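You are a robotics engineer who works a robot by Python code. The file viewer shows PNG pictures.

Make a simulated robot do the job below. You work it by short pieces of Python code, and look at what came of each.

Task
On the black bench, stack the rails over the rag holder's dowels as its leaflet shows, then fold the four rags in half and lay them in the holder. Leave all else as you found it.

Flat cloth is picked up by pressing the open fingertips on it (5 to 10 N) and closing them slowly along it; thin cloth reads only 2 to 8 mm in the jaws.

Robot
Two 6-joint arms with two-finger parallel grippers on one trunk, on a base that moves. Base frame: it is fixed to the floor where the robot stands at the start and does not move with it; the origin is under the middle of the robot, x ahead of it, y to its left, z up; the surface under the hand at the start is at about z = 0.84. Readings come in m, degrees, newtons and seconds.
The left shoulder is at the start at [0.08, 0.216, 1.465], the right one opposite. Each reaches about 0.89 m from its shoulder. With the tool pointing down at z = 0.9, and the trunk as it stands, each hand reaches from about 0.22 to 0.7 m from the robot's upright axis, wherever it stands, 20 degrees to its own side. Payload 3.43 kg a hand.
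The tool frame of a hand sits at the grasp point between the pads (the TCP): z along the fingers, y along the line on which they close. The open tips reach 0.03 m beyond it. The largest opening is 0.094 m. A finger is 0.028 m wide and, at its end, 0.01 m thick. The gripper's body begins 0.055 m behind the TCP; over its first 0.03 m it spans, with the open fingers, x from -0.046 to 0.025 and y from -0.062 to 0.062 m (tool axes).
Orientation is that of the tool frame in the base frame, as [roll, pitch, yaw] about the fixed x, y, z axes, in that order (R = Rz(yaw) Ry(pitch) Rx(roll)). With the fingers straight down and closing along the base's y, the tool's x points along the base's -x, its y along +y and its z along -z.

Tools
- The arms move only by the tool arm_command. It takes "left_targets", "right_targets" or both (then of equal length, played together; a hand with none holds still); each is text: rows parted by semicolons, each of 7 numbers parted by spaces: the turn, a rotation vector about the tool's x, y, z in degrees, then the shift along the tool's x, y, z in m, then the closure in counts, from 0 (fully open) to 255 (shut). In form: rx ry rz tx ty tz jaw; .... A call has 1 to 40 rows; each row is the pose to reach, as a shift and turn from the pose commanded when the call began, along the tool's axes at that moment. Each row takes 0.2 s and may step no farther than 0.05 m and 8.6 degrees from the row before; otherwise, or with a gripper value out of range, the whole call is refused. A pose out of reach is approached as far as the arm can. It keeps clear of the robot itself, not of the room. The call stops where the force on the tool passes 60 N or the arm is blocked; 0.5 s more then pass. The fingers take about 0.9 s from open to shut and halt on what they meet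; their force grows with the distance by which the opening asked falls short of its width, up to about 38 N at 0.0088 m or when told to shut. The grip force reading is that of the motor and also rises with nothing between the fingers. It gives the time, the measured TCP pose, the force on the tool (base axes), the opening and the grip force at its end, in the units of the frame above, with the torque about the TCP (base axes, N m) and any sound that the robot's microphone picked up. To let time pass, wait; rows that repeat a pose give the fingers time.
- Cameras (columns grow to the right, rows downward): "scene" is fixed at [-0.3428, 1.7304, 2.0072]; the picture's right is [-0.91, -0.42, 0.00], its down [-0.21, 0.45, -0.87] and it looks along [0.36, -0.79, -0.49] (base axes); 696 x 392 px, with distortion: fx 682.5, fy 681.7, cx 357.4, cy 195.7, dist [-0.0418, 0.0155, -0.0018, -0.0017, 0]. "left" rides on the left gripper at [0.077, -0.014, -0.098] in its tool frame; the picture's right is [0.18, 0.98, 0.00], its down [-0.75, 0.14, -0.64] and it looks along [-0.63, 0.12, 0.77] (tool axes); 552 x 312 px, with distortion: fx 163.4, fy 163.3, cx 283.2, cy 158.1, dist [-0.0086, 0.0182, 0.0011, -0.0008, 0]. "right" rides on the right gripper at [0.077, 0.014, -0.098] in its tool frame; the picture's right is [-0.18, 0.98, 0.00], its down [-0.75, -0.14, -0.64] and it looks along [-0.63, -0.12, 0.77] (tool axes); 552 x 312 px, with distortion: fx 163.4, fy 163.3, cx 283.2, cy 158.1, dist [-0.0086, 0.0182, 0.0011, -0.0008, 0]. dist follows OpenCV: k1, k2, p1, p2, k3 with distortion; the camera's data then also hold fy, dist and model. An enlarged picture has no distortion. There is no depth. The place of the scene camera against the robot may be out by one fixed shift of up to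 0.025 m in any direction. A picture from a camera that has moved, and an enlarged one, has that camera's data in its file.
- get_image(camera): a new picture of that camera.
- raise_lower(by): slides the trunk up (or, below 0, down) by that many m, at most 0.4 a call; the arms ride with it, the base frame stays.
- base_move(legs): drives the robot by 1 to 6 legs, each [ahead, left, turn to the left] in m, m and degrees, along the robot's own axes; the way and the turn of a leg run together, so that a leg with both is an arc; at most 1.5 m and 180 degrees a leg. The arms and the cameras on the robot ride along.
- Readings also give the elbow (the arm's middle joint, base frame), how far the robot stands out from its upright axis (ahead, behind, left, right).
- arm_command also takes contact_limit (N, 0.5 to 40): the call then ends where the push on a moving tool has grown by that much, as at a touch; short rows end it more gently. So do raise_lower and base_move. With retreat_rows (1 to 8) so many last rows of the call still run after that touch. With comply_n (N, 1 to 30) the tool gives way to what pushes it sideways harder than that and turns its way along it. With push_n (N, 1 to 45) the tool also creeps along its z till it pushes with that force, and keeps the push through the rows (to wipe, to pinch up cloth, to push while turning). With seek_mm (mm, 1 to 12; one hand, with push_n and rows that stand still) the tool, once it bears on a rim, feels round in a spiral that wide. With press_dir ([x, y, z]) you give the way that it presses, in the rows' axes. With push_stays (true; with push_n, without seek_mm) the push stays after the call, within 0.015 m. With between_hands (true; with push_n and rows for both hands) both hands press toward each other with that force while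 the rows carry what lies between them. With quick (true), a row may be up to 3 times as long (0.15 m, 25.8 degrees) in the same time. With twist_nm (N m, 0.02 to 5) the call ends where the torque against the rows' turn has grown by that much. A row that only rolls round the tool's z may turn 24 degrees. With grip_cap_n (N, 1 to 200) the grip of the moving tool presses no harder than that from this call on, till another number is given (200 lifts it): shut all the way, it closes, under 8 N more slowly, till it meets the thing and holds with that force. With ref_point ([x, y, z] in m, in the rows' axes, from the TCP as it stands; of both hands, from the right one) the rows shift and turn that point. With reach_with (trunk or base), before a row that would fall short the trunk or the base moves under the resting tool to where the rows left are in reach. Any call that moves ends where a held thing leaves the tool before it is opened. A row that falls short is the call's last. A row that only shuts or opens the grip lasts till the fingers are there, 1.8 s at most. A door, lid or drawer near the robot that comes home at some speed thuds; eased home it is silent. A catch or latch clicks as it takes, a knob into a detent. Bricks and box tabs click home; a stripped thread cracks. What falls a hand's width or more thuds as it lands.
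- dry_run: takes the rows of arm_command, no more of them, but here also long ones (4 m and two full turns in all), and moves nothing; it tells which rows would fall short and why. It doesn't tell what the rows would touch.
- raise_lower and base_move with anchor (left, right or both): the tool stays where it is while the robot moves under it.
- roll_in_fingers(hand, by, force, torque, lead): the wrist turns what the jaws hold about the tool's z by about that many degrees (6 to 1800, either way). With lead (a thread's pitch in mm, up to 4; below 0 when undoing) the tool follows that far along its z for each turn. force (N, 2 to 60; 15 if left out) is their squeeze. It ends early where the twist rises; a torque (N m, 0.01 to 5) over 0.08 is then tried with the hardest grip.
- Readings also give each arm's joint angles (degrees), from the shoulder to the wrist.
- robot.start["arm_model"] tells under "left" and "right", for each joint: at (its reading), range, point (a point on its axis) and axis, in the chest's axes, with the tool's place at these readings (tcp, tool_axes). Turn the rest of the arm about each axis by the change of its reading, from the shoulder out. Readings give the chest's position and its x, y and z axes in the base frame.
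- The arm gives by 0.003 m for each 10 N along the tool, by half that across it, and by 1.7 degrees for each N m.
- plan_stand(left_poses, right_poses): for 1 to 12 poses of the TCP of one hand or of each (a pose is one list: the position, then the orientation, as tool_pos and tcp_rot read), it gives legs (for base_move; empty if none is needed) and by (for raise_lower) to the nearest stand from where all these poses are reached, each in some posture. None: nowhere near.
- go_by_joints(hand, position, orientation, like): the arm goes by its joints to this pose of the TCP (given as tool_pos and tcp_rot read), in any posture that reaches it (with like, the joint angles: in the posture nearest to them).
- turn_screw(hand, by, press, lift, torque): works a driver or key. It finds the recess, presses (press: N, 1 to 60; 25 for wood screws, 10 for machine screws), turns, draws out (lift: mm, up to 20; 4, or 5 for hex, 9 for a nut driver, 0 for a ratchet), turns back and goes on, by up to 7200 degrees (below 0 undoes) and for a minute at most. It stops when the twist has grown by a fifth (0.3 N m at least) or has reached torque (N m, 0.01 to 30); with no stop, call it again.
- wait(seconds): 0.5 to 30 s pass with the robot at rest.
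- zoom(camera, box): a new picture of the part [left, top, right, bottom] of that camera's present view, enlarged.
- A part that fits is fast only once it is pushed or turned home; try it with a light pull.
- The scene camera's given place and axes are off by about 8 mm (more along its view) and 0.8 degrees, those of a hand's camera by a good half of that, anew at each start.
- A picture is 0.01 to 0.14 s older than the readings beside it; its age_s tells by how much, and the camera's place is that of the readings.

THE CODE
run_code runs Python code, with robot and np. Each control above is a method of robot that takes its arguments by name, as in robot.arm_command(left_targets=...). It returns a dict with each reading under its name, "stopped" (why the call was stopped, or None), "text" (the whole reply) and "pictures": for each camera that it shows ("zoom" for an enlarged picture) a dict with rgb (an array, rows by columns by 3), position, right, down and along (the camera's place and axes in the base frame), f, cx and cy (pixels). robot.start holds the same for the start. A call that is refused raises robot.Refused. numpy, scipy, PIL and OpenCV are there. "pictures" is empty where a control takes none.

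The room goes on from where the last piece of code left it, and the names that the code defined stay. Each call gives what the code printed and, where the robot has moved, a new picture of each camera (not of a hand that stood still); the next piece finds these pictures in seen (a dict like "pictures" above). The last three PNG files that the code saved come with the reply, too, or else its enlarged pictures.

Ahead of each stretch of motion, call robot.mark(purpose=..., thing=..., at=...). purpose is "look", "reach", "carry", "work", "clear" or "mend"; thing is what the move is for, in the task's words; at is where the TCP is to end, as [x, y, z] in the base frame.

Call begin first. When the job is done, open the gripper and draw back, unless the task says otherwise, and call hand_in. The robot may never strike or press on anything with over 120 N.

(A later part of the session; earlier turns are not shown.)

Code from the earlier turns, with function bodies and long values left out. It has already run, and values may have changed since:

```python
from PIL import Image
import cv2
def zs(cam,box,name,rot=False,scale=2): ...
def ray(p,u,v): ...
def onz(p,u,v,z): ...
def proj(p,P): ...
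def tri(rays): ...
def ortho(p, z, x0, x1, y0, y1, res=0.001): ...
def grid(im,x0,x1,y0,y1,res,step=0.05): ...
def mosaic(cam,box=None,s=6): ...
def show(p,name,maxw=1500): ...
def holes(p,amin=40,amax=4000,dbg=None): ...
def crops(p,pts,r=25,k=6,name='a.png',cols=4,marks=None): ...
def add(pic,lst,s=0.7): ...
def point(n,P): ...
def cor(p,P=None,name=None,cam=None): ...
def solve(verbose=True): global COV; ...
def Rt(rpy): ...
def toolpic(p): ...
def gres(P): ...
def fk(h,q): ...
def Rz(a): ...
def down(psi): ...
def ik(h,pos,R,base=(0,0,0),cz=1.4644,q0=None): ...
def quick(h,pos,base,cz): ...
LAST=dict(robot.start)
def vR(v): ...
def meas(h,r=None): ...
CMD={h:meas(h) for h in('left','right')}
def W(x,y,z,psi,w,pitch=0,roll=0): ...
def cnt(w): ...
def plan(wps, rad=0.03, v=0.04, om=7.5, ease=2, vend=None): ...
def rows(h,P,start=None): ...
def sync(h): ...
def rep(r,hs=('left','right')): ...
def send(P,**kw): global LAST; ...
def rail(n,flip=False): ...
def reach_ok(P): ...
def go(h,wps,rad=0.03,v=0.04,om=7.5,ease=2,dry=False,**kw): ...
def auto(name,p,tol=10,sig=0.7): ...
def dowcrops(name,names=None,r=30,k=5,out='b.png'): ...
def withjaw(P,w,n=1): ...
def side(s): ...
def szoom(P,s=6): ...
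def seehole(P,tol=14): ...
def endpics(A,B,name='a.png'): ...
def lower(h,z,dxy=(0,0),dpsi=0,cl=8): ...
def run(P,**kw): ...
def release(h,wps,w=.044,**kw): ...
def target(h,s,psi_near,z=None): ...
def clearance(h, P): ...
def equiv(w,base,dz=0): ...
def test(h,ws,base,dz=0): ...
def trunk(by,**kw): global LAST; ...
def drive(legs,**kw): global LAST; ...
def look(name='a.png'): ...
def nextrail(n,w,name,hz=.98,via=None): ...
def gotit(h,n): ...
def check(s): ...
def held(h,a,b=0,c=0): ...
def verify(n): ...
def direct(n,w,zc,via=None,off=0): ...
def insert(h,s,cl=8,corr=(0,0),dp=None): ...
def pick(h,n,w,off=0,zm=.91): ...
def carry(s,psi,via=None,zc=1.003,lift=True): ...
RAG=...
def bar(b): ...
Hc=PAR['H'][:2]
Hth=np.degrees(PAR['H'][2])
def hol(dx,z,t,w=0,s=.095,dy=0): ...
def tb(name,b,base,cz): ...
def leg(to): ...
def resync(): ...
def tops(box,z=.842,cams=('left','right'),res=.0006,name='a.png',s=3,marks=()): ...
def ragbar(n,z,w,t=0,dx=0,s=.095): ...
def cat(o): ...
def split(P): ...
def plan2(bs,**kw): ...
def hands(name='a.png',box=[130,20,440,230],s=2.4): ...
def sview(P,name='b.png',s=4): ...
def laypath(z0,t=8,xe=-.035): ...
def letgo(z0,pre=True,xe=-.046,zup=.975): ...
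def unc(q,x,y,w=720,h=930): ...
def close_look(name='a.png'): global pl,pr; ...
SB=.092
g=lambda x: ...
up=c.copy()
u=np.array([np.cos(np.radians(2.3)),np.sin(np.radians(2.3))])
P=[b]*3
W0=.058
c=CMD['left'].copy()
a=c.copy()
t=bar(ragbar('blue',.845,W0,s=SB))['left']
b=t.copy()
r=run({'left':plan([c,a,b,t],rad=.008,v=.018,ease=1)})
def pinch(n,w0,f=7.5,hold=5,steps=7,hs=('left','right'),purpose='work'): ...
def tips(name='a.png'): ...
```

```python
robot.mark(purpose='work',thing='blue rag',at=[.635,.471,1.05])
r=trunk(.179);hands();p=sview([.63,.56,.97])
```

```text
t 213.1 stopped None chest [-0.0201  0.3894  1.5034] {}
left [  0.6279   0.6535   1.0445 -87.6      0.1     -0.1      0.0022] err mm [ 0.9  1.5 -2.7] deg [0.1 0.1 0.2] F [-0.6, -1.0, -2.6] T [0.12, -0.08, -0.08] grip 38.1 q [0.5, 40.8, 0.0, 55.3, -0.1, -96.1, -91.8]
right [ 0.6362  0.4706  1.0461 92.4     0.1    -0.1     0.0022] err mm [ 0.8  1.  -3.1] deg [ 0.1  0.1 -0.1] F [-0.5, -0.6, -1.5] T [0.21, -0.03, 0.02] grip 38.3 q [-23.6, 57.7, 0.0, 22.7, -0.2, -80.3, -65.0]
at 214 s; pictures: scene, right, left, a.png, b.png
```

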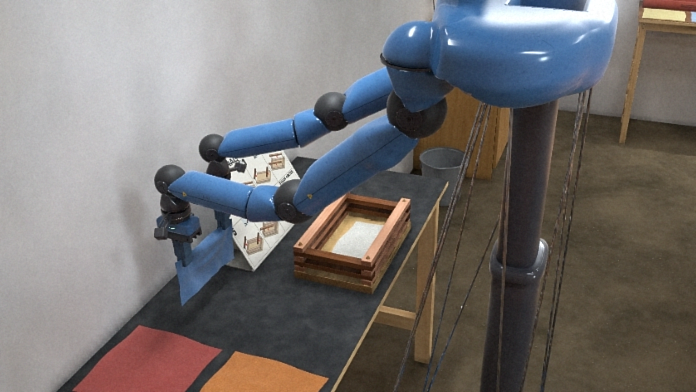

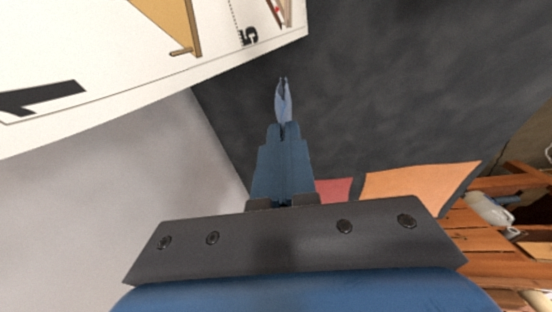

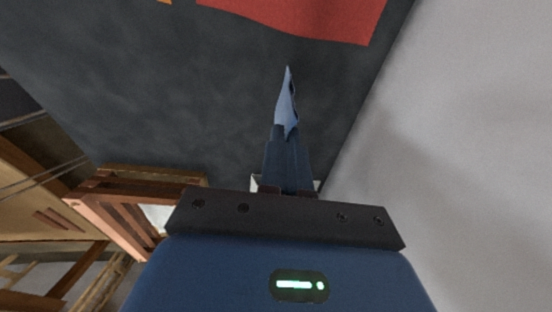

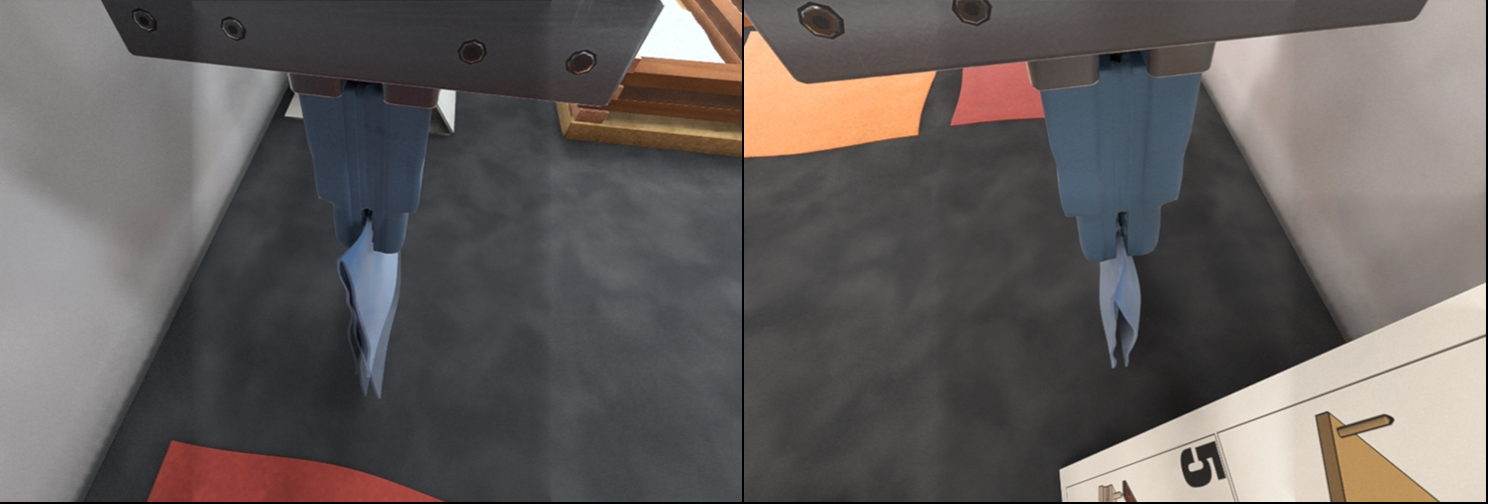

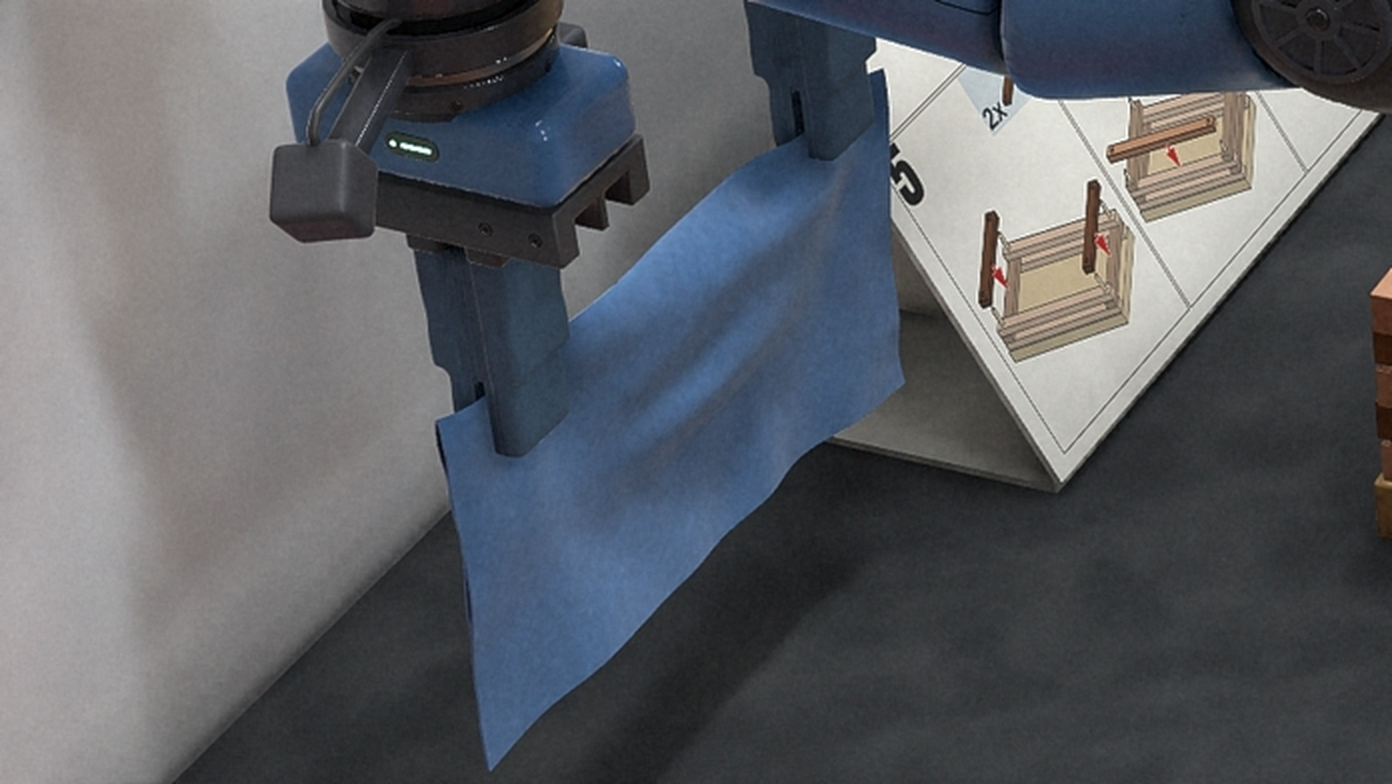

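```python
for h in CMD: CMD[h][2]=meas(h)[2]
def hol(dx,z,t,w=0,s=None,dy=0):
    p=Hc+(Rz(Hth)@[dx,dy,0])[:2];return np.array([p[0],p[1],z,Hth,t,s or SB,w])
P=plan2([np.array([.50,.50,1.082,2.6,14,SB,0]),hol(.035,1.075,18,dy=.02),hol(.06,1.005,16)],rad=[.08,.035],v=.032,ease=3)
print(len(P['left']));robot.mark(purpose='carry',thing='blue rag',at=list(bar(hol(-.044,.885,4))['right'][:3]))
r=run(P);hands()
def laypath(z0,x0=.061,xe=-.044,L=.109):
    return [hol(x0,z0+L,16),hol(x0-.026,z0+L-.014,16),hol(x0-.054,z0+L-.034,14),hol(x0-.079,z0+.05,9),hol(xe+.008,z0+.027,5),hol(xe,z0+.016,3)]
P=plan2(laypath(.870),rad=.012,v=.016,ease=2);print(len(P['left']),reach_ok(P))
```

```text
20
t 218.6 stopped None chest [-0.0207  0.3889  1.5034] {}
left [  0.4149   0.299    1.035  -86.4      0.      16.4      0.0022] err mm [-0.5  1.1  1.2] deg [-0.09  0.    0.4 ] F [0.1, -0.9, -1.7] T [0.17, 0.08, 0.11] grip 38.4 q [-49.0, 15.2, 0.0, 93.8, -12.4, -97.8, -44.1]
right [  0.4274   0.1147   1.0345  93.6      0.     -16.2      0.0022] err mm [0.1 0.4 0.7] deg [-0.09  0.   -0.2 ] F [0.8, 0.6, 1.4] T [0.02, 0.38, 0.06] grip 38.1 q [16.7, -6.0, 0.0, 119.5, 4.6, -97.9, -105.2]
13 True
at 219 s; pictures: scene, right, left, a.png
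```

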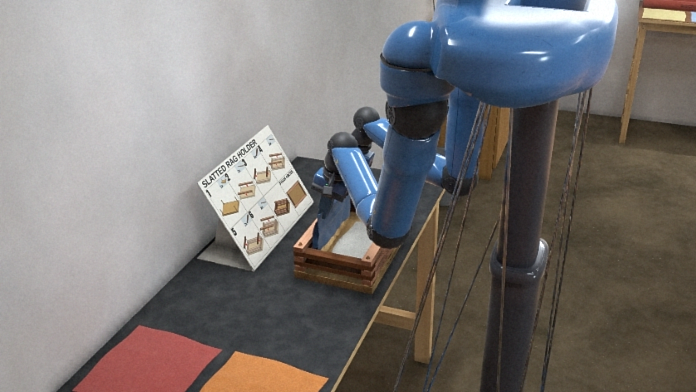

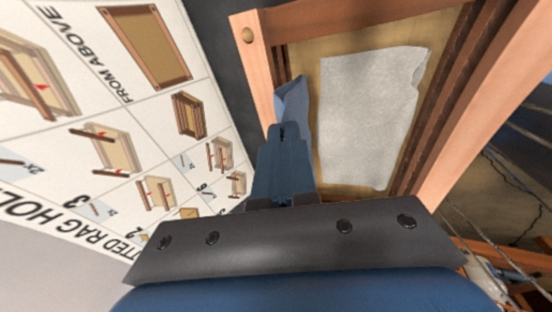

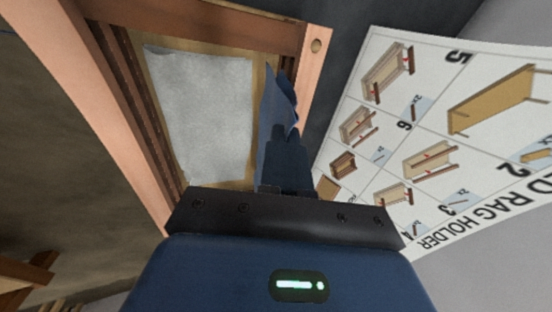

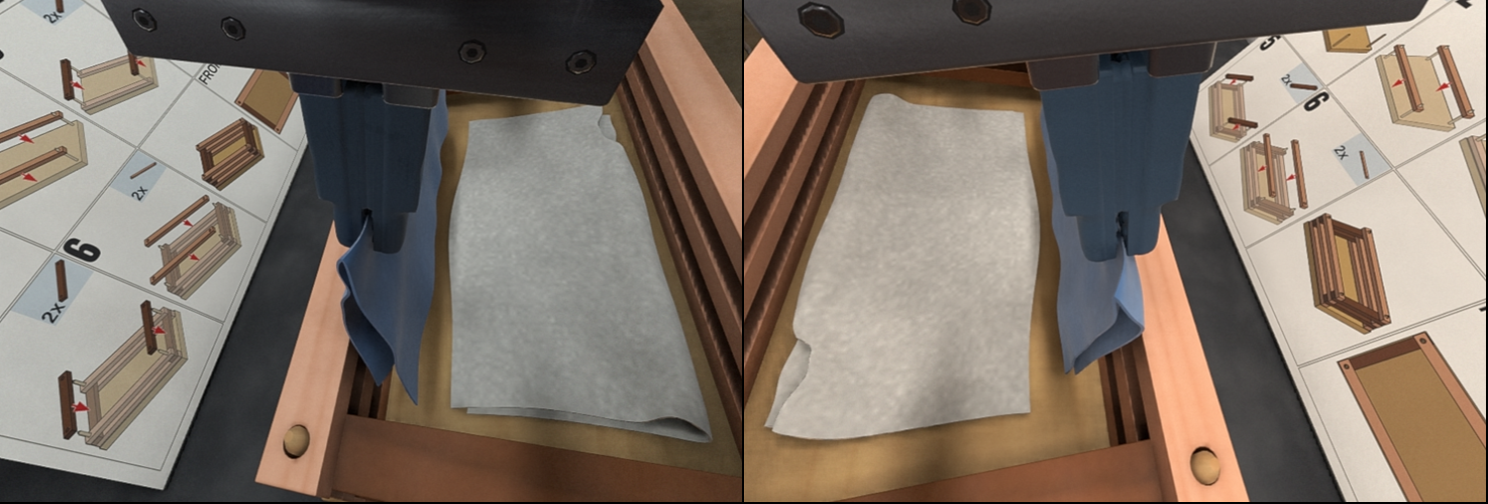

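```python
r=run(P);hands('b.png',box=[60,0,500,230],s=1.8)
def loose(z0,xe=-.044):
    o=cat(bar(hol(xe,z0+.016,3,.018)))
    return split(np.vstack([o[None],plan([o,cat(bar(hol(xe-.004,z0+.04,1,.018))),cat(bar(hol(xe+.008,z0+.055,0,.018)))],rad=.01,v=.018,ease=1)]))
P=loose(.870);robot.mark(purpose='clear',thing='blue rag',at=list(P['right'][-1][:3]))
r=run(P);hands('a.png',box=[130,20,440,230],s=2.4)
```

```text
t 221.9 stopped None chest [-0.0207  0.3891  1.5034] {}
left [  0.3182   0.2931   0.9164 -86.4     -0.3      3.5      0.0022] err mm [-0.1  1.4  0.4] deg [-0.09 -0.3   0.5 ] F [-0.3, -0.4, -1.1] T [0.25, -0.16, 0.09] grip 38.3 q [-54.3, 8.7, 0.0, 82.6, -2.7, -89.0, -35.9]
right [ 0.3297  0.1086  0.9167 93.5     0.3    -3.      0.0022] err mm [-0.5  0.5  0.7] deg [-0.19  0.3  -0.  ] F [0.3, 0.9, 1.7] T [0.03, 0.1, 0.14] grip 38.2 q [19.7, -15.8, 0.0, 108.3, 0.7, -89.6, -109.5]
t 223.9 stopped None chest [-0.0211  0.3891  1.5034] {}
left [  0.3279   0.2938   0.9558 -86.4     -0.1      0.4      0.0182] err mm [0.  1.5 0.8] deg [-0.09 -0.1   0.4 ] F [-2.4, -1.3, -0.1] T [0.08, -0.35, -0.09] grip 0.1 q [-52.0, 10.7, 0.0, 87.2, -0.3, -97.5, -38.2]
right [ 0.3394  0.1094  0.9565 93.5     0.1    -0.3     0.0182] err mm [-0.3  0.7  1.5] deg [-0.19  0.1  -0.3 ] F [-0.5, -0.1, 1.0] T [-0.02, 0.03, 0.03] grip 0.2 q [18.5, -12.9, 0.0, 113.0, 0.0, -99.9, -108.2]
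at 224 s; pictures: scene, right, left, b.png, a.png
```

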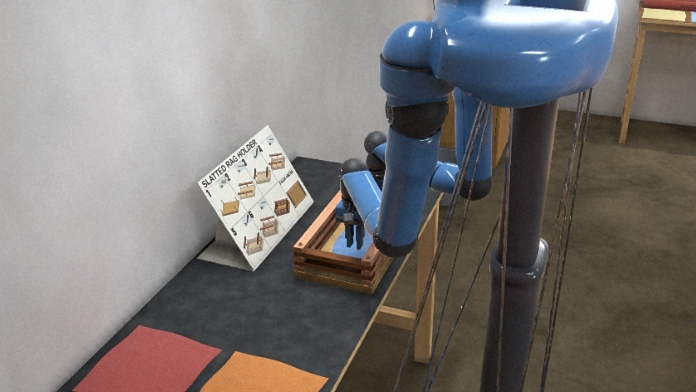

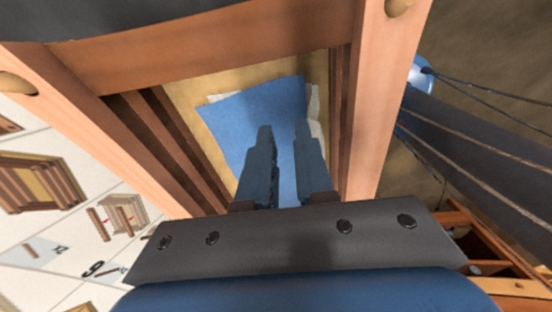

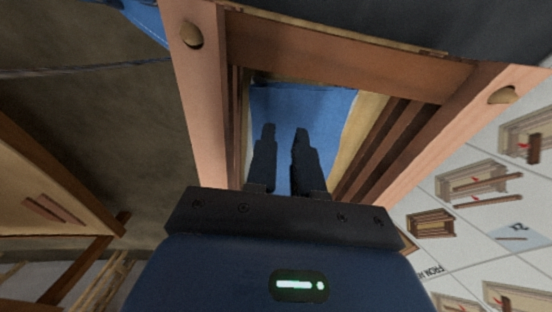

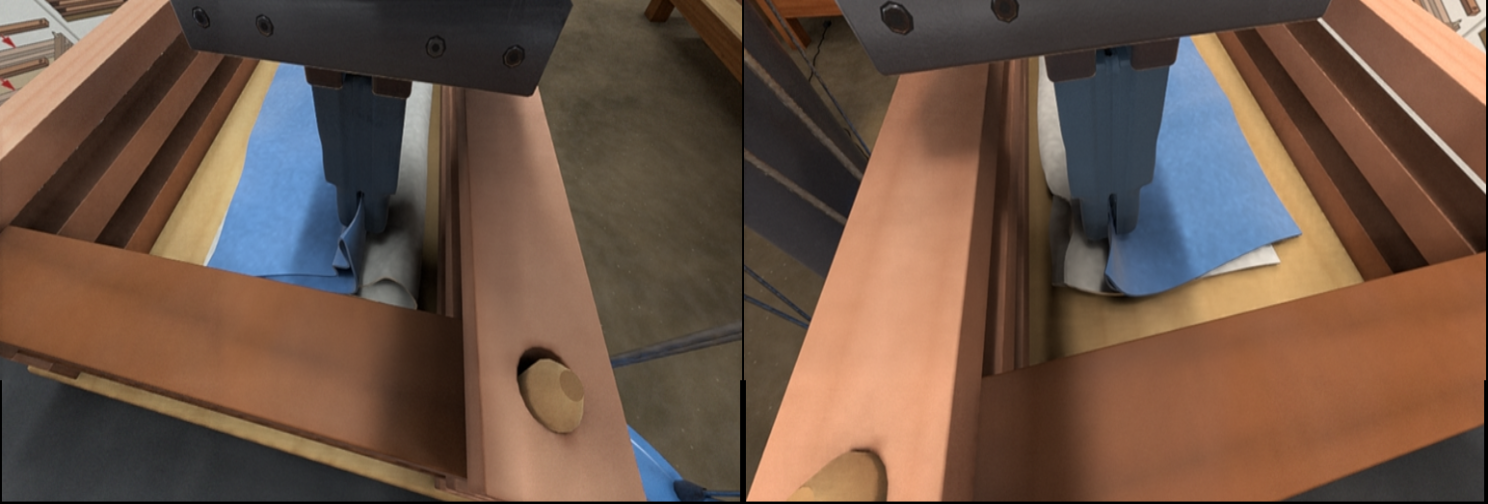

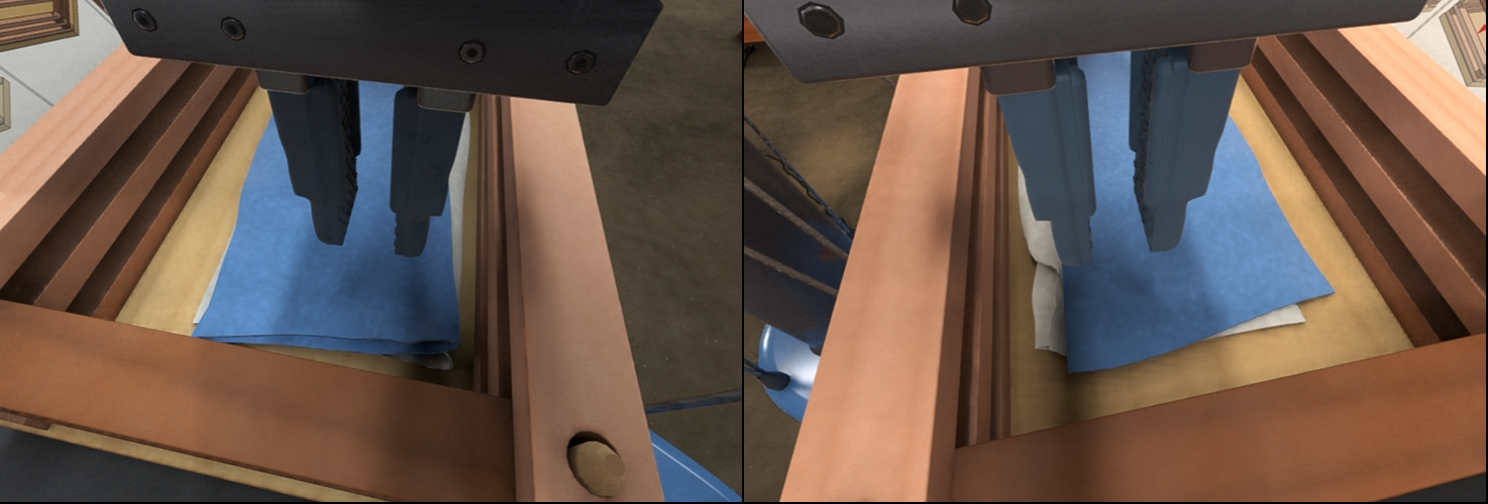

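```python
SBs=(-.04,.68,8.);SB=.094
def inframe(b,base):
    # bar pose now, such that it is b once the robot stands at base
    ch=LAST['chest position'];th=LAST['robot x, y, heading'][2];b=np.array(b,float).copy()
    b[:2]=(Rz(th-base[2])@[b[0]-base[0],b[1]-base[1],0])[:2]+ch[:2];b[3]+=th-base[2];return b
e=inframe(ragbar('orange',.975,W0,s=SB),SBs);print(e)
P=plan2([hol(-.03,.98,0,.03),e],rad=.04,v=.04,ease=2)
robot.mark(purpose='reach',thing='orange rag',at=list(bar(ragbar('orange',.842,W0,s=SB))['right'][:3]))
r=run(P)
p=sview([.37,.2,.88],s=6)
print(leg(SBs));r=drive([leg(SBs)]);resync()
tops((.17,.78,.66,1.02),res=.0006,marks=np.vstack(list(RAG.values())))
```

```text
[ 0.3569  0.5149  0.975  -1.8     0.      0.094   0.058 ]
t 226.5 stopped None chest [-0.0207  0.3892  1.5034] {}
left [  0.3595   0.6106   1.0047 -91.5     -0.3      0.6      0.0582] err mm [-0.3  1.7 -0.3] deg [ 0.3 -0.3  0.6] F [-3.1, -1.6, -0.7] T [0.21, -0.46, -0.04] grip 0.1 q [-3.4, -5.7, 0.0, 115.1, 0.3, -108.8, -91.8]
right [ 0.3536  0.4223  1.0054 88.4     0.1    -0.1     0.0574] err mm [-0.3  1.4  0.4] deg [ 0.2  0.1 -0.1] F [0.4, -0.3, 0.6] T [0.05, 0.14, 0.02] grip 0.0 q [-37.2, 3.4, 0.0, 105.3, -0.2, -108.7, -47.5]
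[0.01095079540386174, 0.29129617845724903, 4.1]
[-0.0234  0.3866  3.9   ] -> [-0.0388  0.6824  7.6   ]
t 228.6 stopped None chest [-0.0401  0.6837  1.5034] {}
left [  0.3247   0.928    1.004  -87.7     -0.5      0.6      0.0582] err mm [-4.6 -0.9 -1. ] deg [ 0.4 -0.5  0.6] F [-0.6, -0.3, -1.4] T [0.04, -0.2, -0.03] grip 0.1 q [-3.5, -5.7, 0.0, 115.1, 0.3, -108.8, -91.7]
right [ 0.3314  0.7397  1.0053 92.3     0.3    -0.1     0.0574] err mm [-4.1 -1.3  0.3] deg [ 0.4  0.3 -0.1] F [-0.1, 0.2, 1.2] T [0.02, 0.15, 0.23] grip 0.0 q [-37.1, 3.3, 0.0, 105.3, -0.1, -108.7, -47.5]
at 229 s; pictures: scene, right, left, b.png, a.png
```

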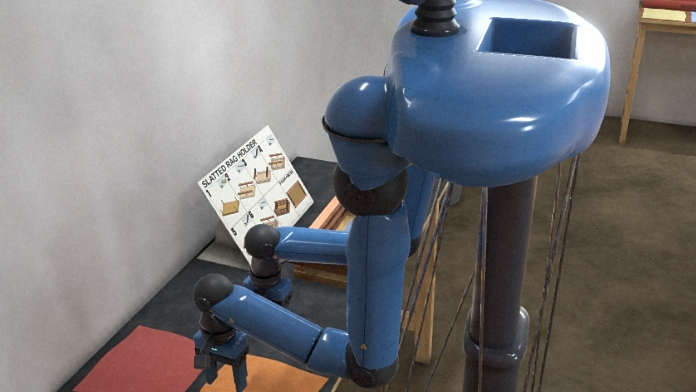

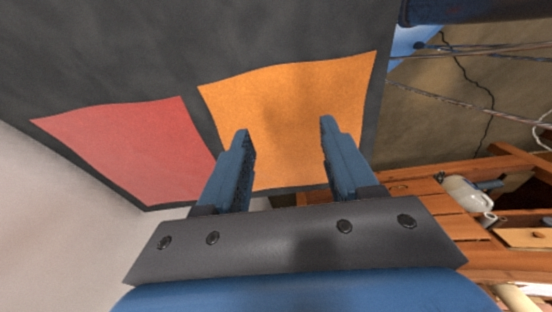

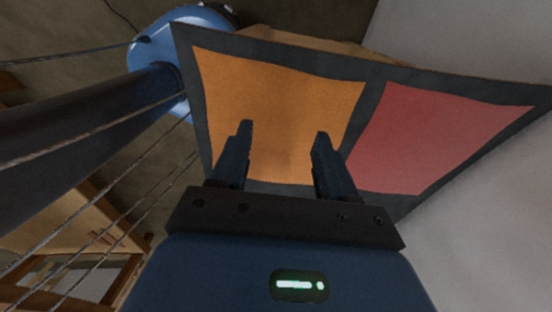

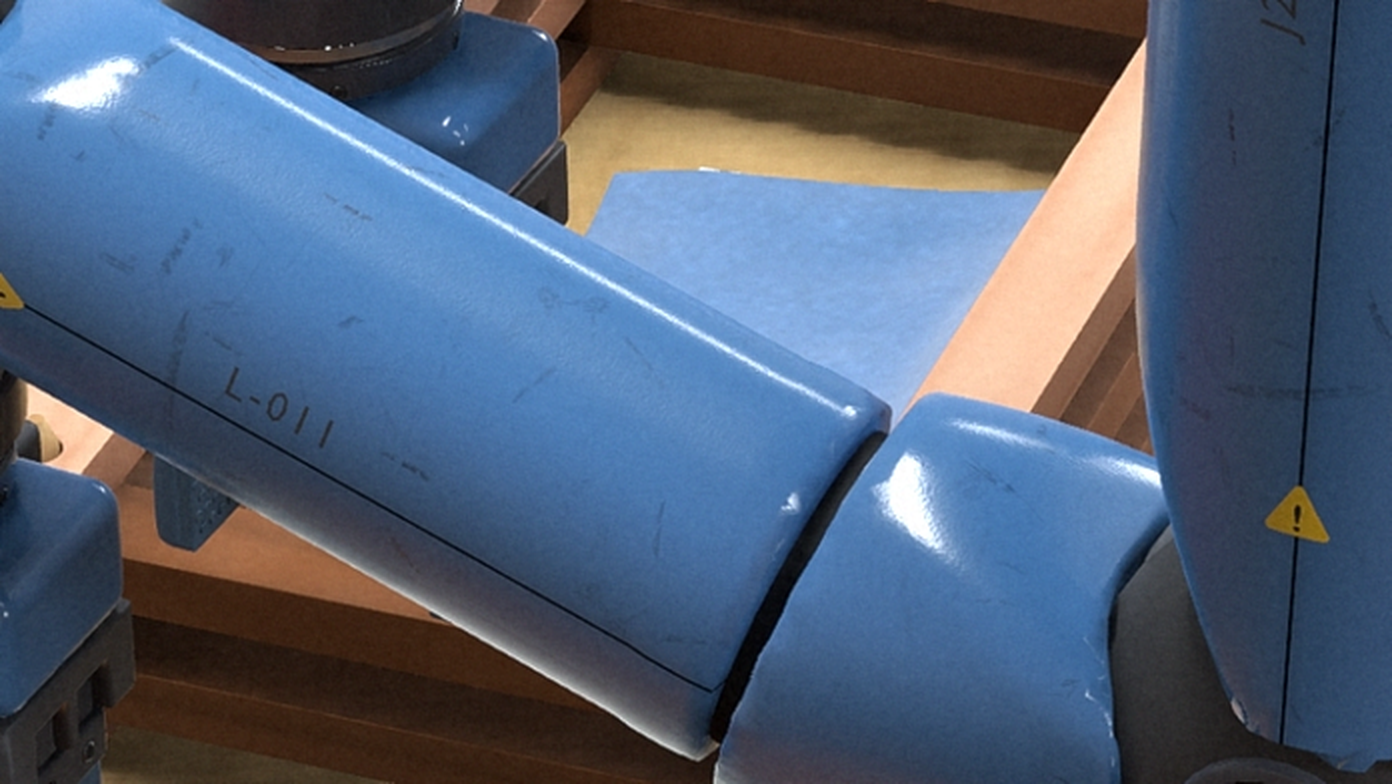

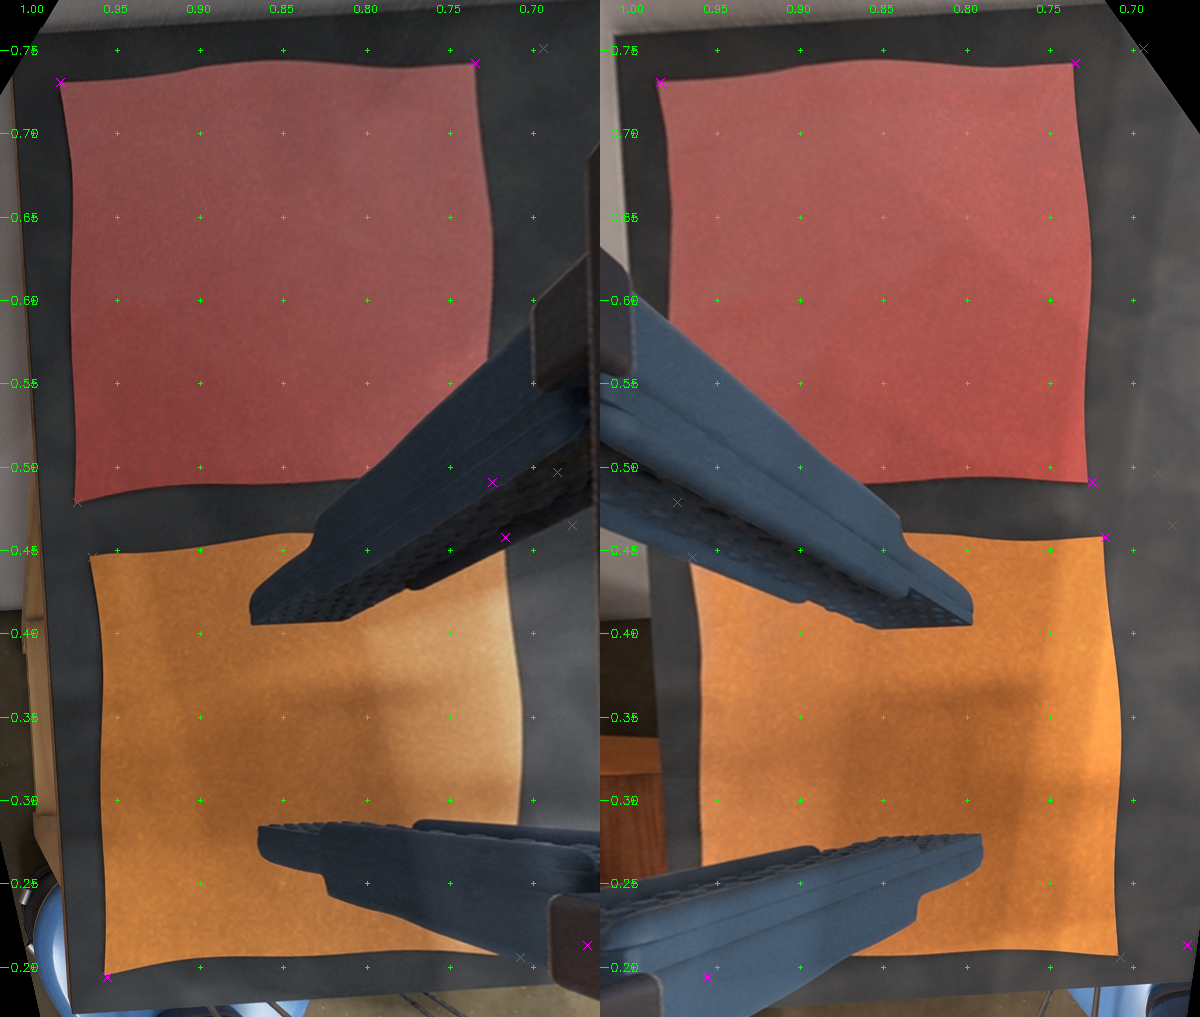

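```python
def pinchpose(n,z):
    o=bar(ragbar(n,z,W0,s=SB));o['left'][5]-=.3
    for h in o: o[h][1]-=.0005
    return cat(o)
P=split(plan([cat(CMD),pinchpose('orange',.846)],v=.035,ease=3))
r=run(P)
pinch('orange',W0);tips()
tops((.17,.50,.66,1.02),res=.0005,name='c.png',marks=RAG['orange'])
```

```text
t 230.9 stopped None chest [-0.039   0.6777  1.5034] {}
left [  0.3263   0.9212   0.8757 -87.7     -0.2      0.6      0.0582] err mm [ 2.1 -4.7 -0.3] deg [ 0.  -0.2  0.9] F [-0.1, -2.3, 0.0] T [0.3, -0.04, 0.15] grip 0.1 q [-4.0, -6.0, 0.0, 92.1, 0.2, -85.5, -91.3]
right [ 0.3325  0.7355  0.8762 92.3     0.     -0.1     0.0574] err mm [ 0.7 -2.6  0.2] deg [ 0.   0.  -0.1] F [-1.6, 0.5, 1.4] T [0.06, -0.11, 0.07] grip 0.0 q [-37.1, 3.2, 0.0, 82.2, -0.1, -85.4, -47.5]
t 232.7 stopped None chest [-0.0407  0.6772  1.5034] {}
left [  0.3263   0.9213   0.8714 -87.7     -0.4      0.3      0.0577] err mm [ 2.1 -4.6 -4.6] deg [ 0.  -0.4  0.6] F [-0.2, -0.6, 3.8] T [0.03, 0.08, 0.06] grip 0.4 q [-3.8, -5.5, 0.0, 90.7, 0.5, -85.1, -91.6]
right [ 0.3321  0.7356  0.8722 92.3     0.1    -0.1     0.0574] err mm [ 0.3 -2.5 -3.8] deg [ 0.   0.1 -0.1] F [1.1, -0.8, 6.4] T [0.03, 0.16, 0.15] grip 0.1 q [-37.1, 3.5, 0.0, 81.1, -0.1, -84.5, -47.6]
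t 235.8 stopped stopped in row 5 (left hand): the held thing left the tool; the commanded pose is now the measured one chest [-0.0392  0.6777  1.5033] {}
left [  0.3268   0.9212   0.8715 -87.7     -0.1      0.1      0.0146] err mm [ 2.6 -4.7 -4.5] deg [ 0.  -0.1  0.4] F [-0.9, 0.3, -0.7] T [-0.03, -0.05, 0.04] grip 0.0 q [-4.1, -5.5, 0.0, 90.9, 0.1, -85.3, -91.2]
right [ 0.3327  0.7362  0.8724 92.2     0.1     0.1     0.0162] err mm [ 0.9 -1.9 -3.6] deg [-0.1  0.1  0.1] F [0.4, 1.7, 2.8] T [-0.11, 0.14, -0.01] grip 0.2 q [-37.1, 3.5, 0.0, 81.1, 0.0, -84.8, -47.5]
time: 235.8
left_tool_pos: [0.3268, 0.9212, 0.8715]
left_tcp_rot: [179.9, 0.1, 92.3]
left_wrist_force: [-0.9, 0.3, -0.7]
left_mean force: [-2.13, 0.26, 7.29]
left_torque: [-0.03, -0.05, 0.04]
left_grip_width: 0.0146
left_finger_force: 0.0
left_joint angles: [-4.1, -5.5, 0.0, 90.9, 0.1, -85.3, -91.2]
left_elbow: [0.014, 0.902, 1.139]
right_tool_pos: [0.3327, 0.7362, 0.8724]
right_tcp_rot: [179.9, -0.1, -87.8]
right_wrist_force: [0.4, 1.7, 2.8]
right_mean force: [-0.77, 1.22, 7.45]
right_torque: [-0.11, 0.14, -0.01]
right_grip_width: 0.0162
right_finger_force: 0.2
right_joint angles: [-37.1, 3.5, 0.0, 81.1, 0.0, -84.8, -47.5]
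right_elbow: [0.111, 0.516, 1.144]
left joints allow a turn about the tool's z of: [80.0, -260.0]
right joints allow a turn about the tool's z of: [220.0, -120.0]
trunk travel left (down, up): [-0.835, 0.005]
robot x, y, heading: [-0.0375, 0.6807, 7.8]
stands out: [0.44, 0.37, 0.31, 0.36]
chest position: [-0.0392, 0.6777, 1.5033]
chest axes: [[0.9911, 0.1331, 0.0], [-0.1331, 0.9911, 0.0001], [0.0, -0.0001, 1.0]]
stopped in row 5 (left hand): the held thing left the tool; the commanded pose is now the measured one
at 236 s; pictures: scene, right, left, a.png, c.png
```

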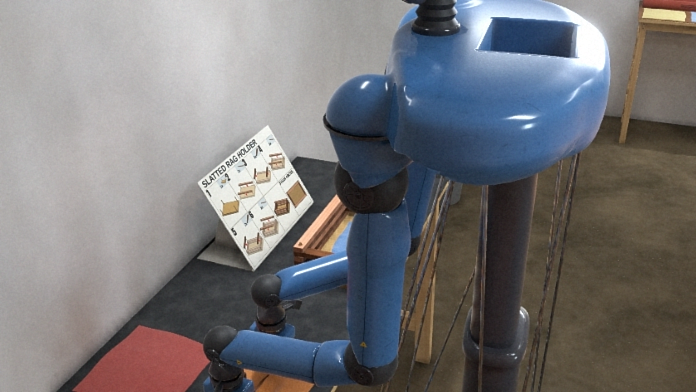

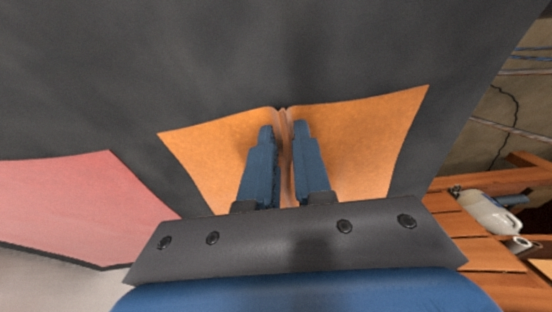

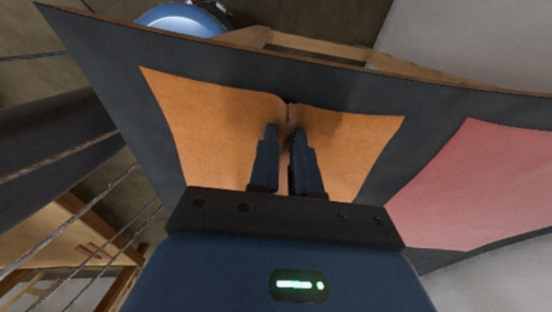

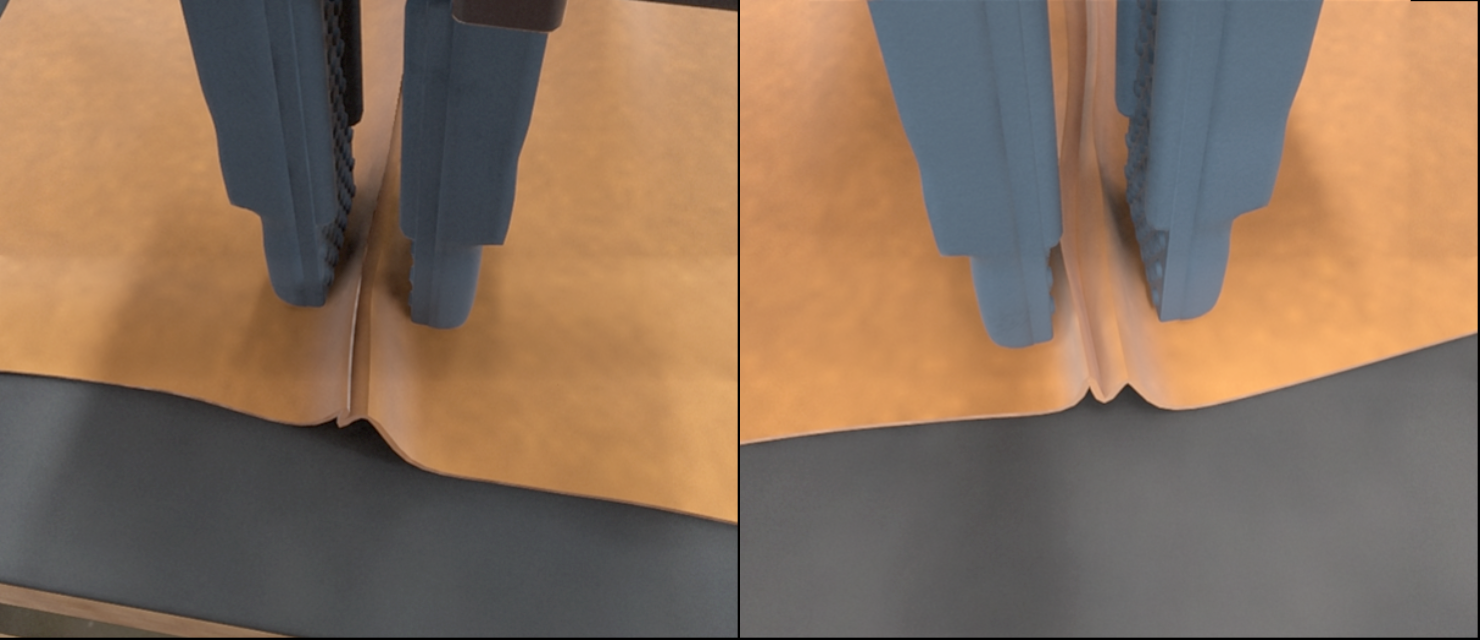

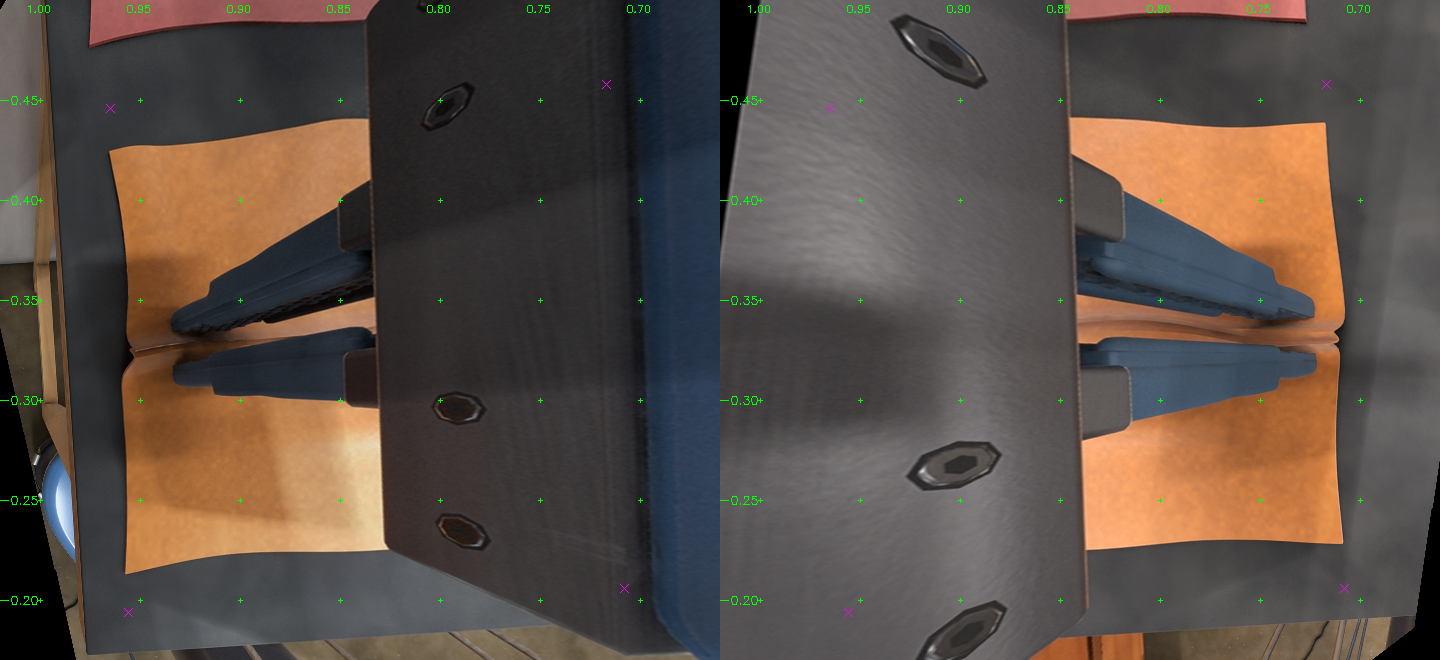

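```python
for h in CMD: sync(h);CMD[h][4:6]=0;CMD[h][6]=meas(h)[6]
P={h:np.array([np.r_[CMD[h][:6],w] for w in (CMD[h][6],CMD[h][6],.008,0)]) for h in CMD}
r=send(P,push_n=6)
for h in CMD: CMD[h][2]=meas(h)[2]-.0003*r[h+'_wrist_force'][2]-.0008
tips()
```

```text
t 242.4 stopped None chest [-0.0403  0.6774  1.5034] {}
left [  0.3271   0.921    0.8712 -87.8      0.1      0.3      0.0031] err mm [ 0.3 -0.2 -0.3] deg [-0.1  0.1  0.3] F [-1.8, 0.5, 5.5] T [-0.04, 0.02, -0.02] grip 18.3 q [-4.3, -5.4, 0.0, 90.7, -0.1, -85.0, -91.1]
right [ 0.3322  0.7363  0.8722 92.2     0.1    -0.2     0.0031] err mm [-0.5  0.1 -0.2] deg [ 0.   0.1 -0.2] F [2.0, 1.7, 5.4] T [-0.13, 0.19, 0.0] grip 35.6 q [-37.2, 3.5, 0.0, 81.0, -0.2, -84.5, -47.4]
at 242 s; pictures: scene, right, left, a.png
```

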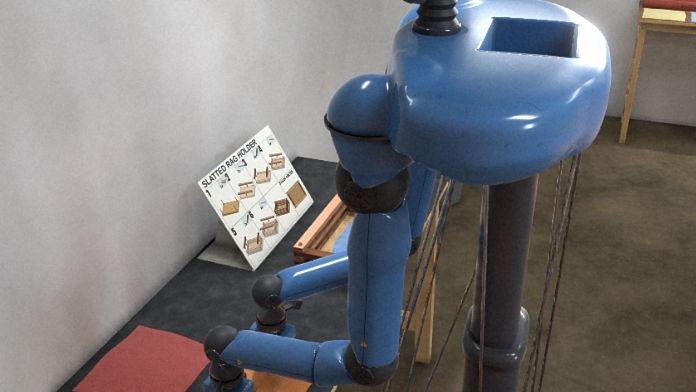

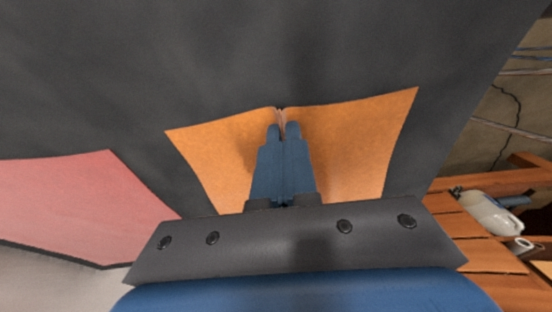

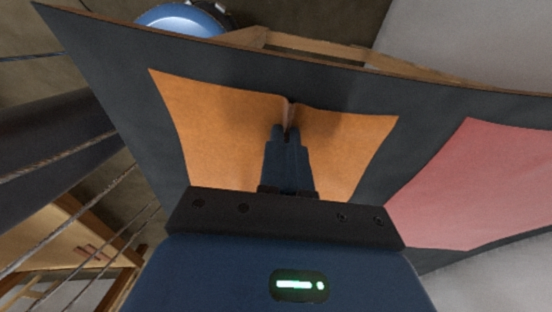

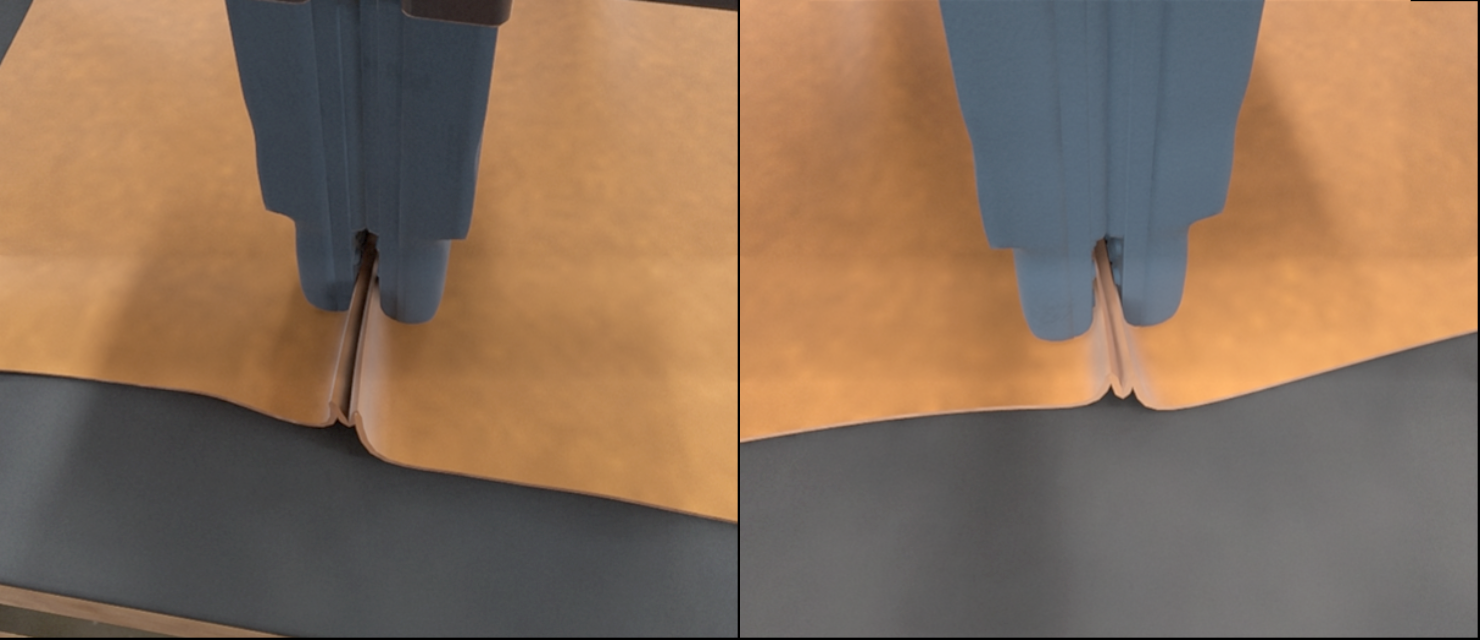

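```python
def curbar():
    tp={h:CMD[h][:3]+.03*vR(CMD[h])[:,2] for h in CMD};c=(tp['left']+tp['right'])/2;d=tp['left']-tp['right']
    return np.array([c[0],c[1],c[2],np.degrees(np.arctan2(-d[0],d[1])),(CMD['left'][5]-CMD['right'][5])/2,np.hypot(d[0],d[1])/2,CMD['left'][6]])
b=curbar();print(b);SB=b[5];DY=b[1]-.8325
a=b.copy();a[2]=.96;a[4]=0;e=a.copy();e[2]=1.068;e[4]=17;e[0]+=.04
P=plan2([a,e],rad=.05,v=.025,ease=3)
robot.mark(purpose='work',thing='orange rag',at=list(P['right'][-1][:3]))
r=run(P);hands()
SA2=(-.022,.375,3.7)
robot.mark(purpose='carry',thing='orange rag',at=list(bar(hol(-.044,.89,4))['right'][:3]))
print(leg(SA2),inframe(e,(2*LAST['chest position'][0]-SA2[0],2*LAST['chest position'][1]-SA2[1],7.8)))
```

```text
[0.3297 0.8287 0.8393 1.8267 0.     0.0925 0.    ]
t 246.0 stopped None chest [-0.039   0.6779  1.5034] {}
left [  0.3578   0.9212   1.095  -88.2      0.1     17.1      0.0031] err mm [-0.2  0.3 -1.7] deg [-0.03  0.1   0.1 ] F [-0.1, 1.7, -2.4] T [-0.15, -0.04, 0.02] grip 18.1 q [-4.3, -5.0, 0.0, 130.0, 0.4, -107.9, -91.4]
right [  0.3645   0.7363   1.0972  91.8      0.     -16.7      0.0031] err mm [0.6 0.4 0.5] deg [-0.03  0.    0.3 ] F [-1.3, 0.1, -0.8] T [0.1, -0.19, 0.02] grip 35.6 q [-40.0, 4.9, 0.0, 119.3, -12.8, -111.9, -50.2]
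[-0.01370004751635021, -0.3031351892883055, -4.2] [ 0.387   0.5265  1.068   1.9267 17.      0.0925  0.    ]
at 247 s; pictures: scene, right, left, a.png
```

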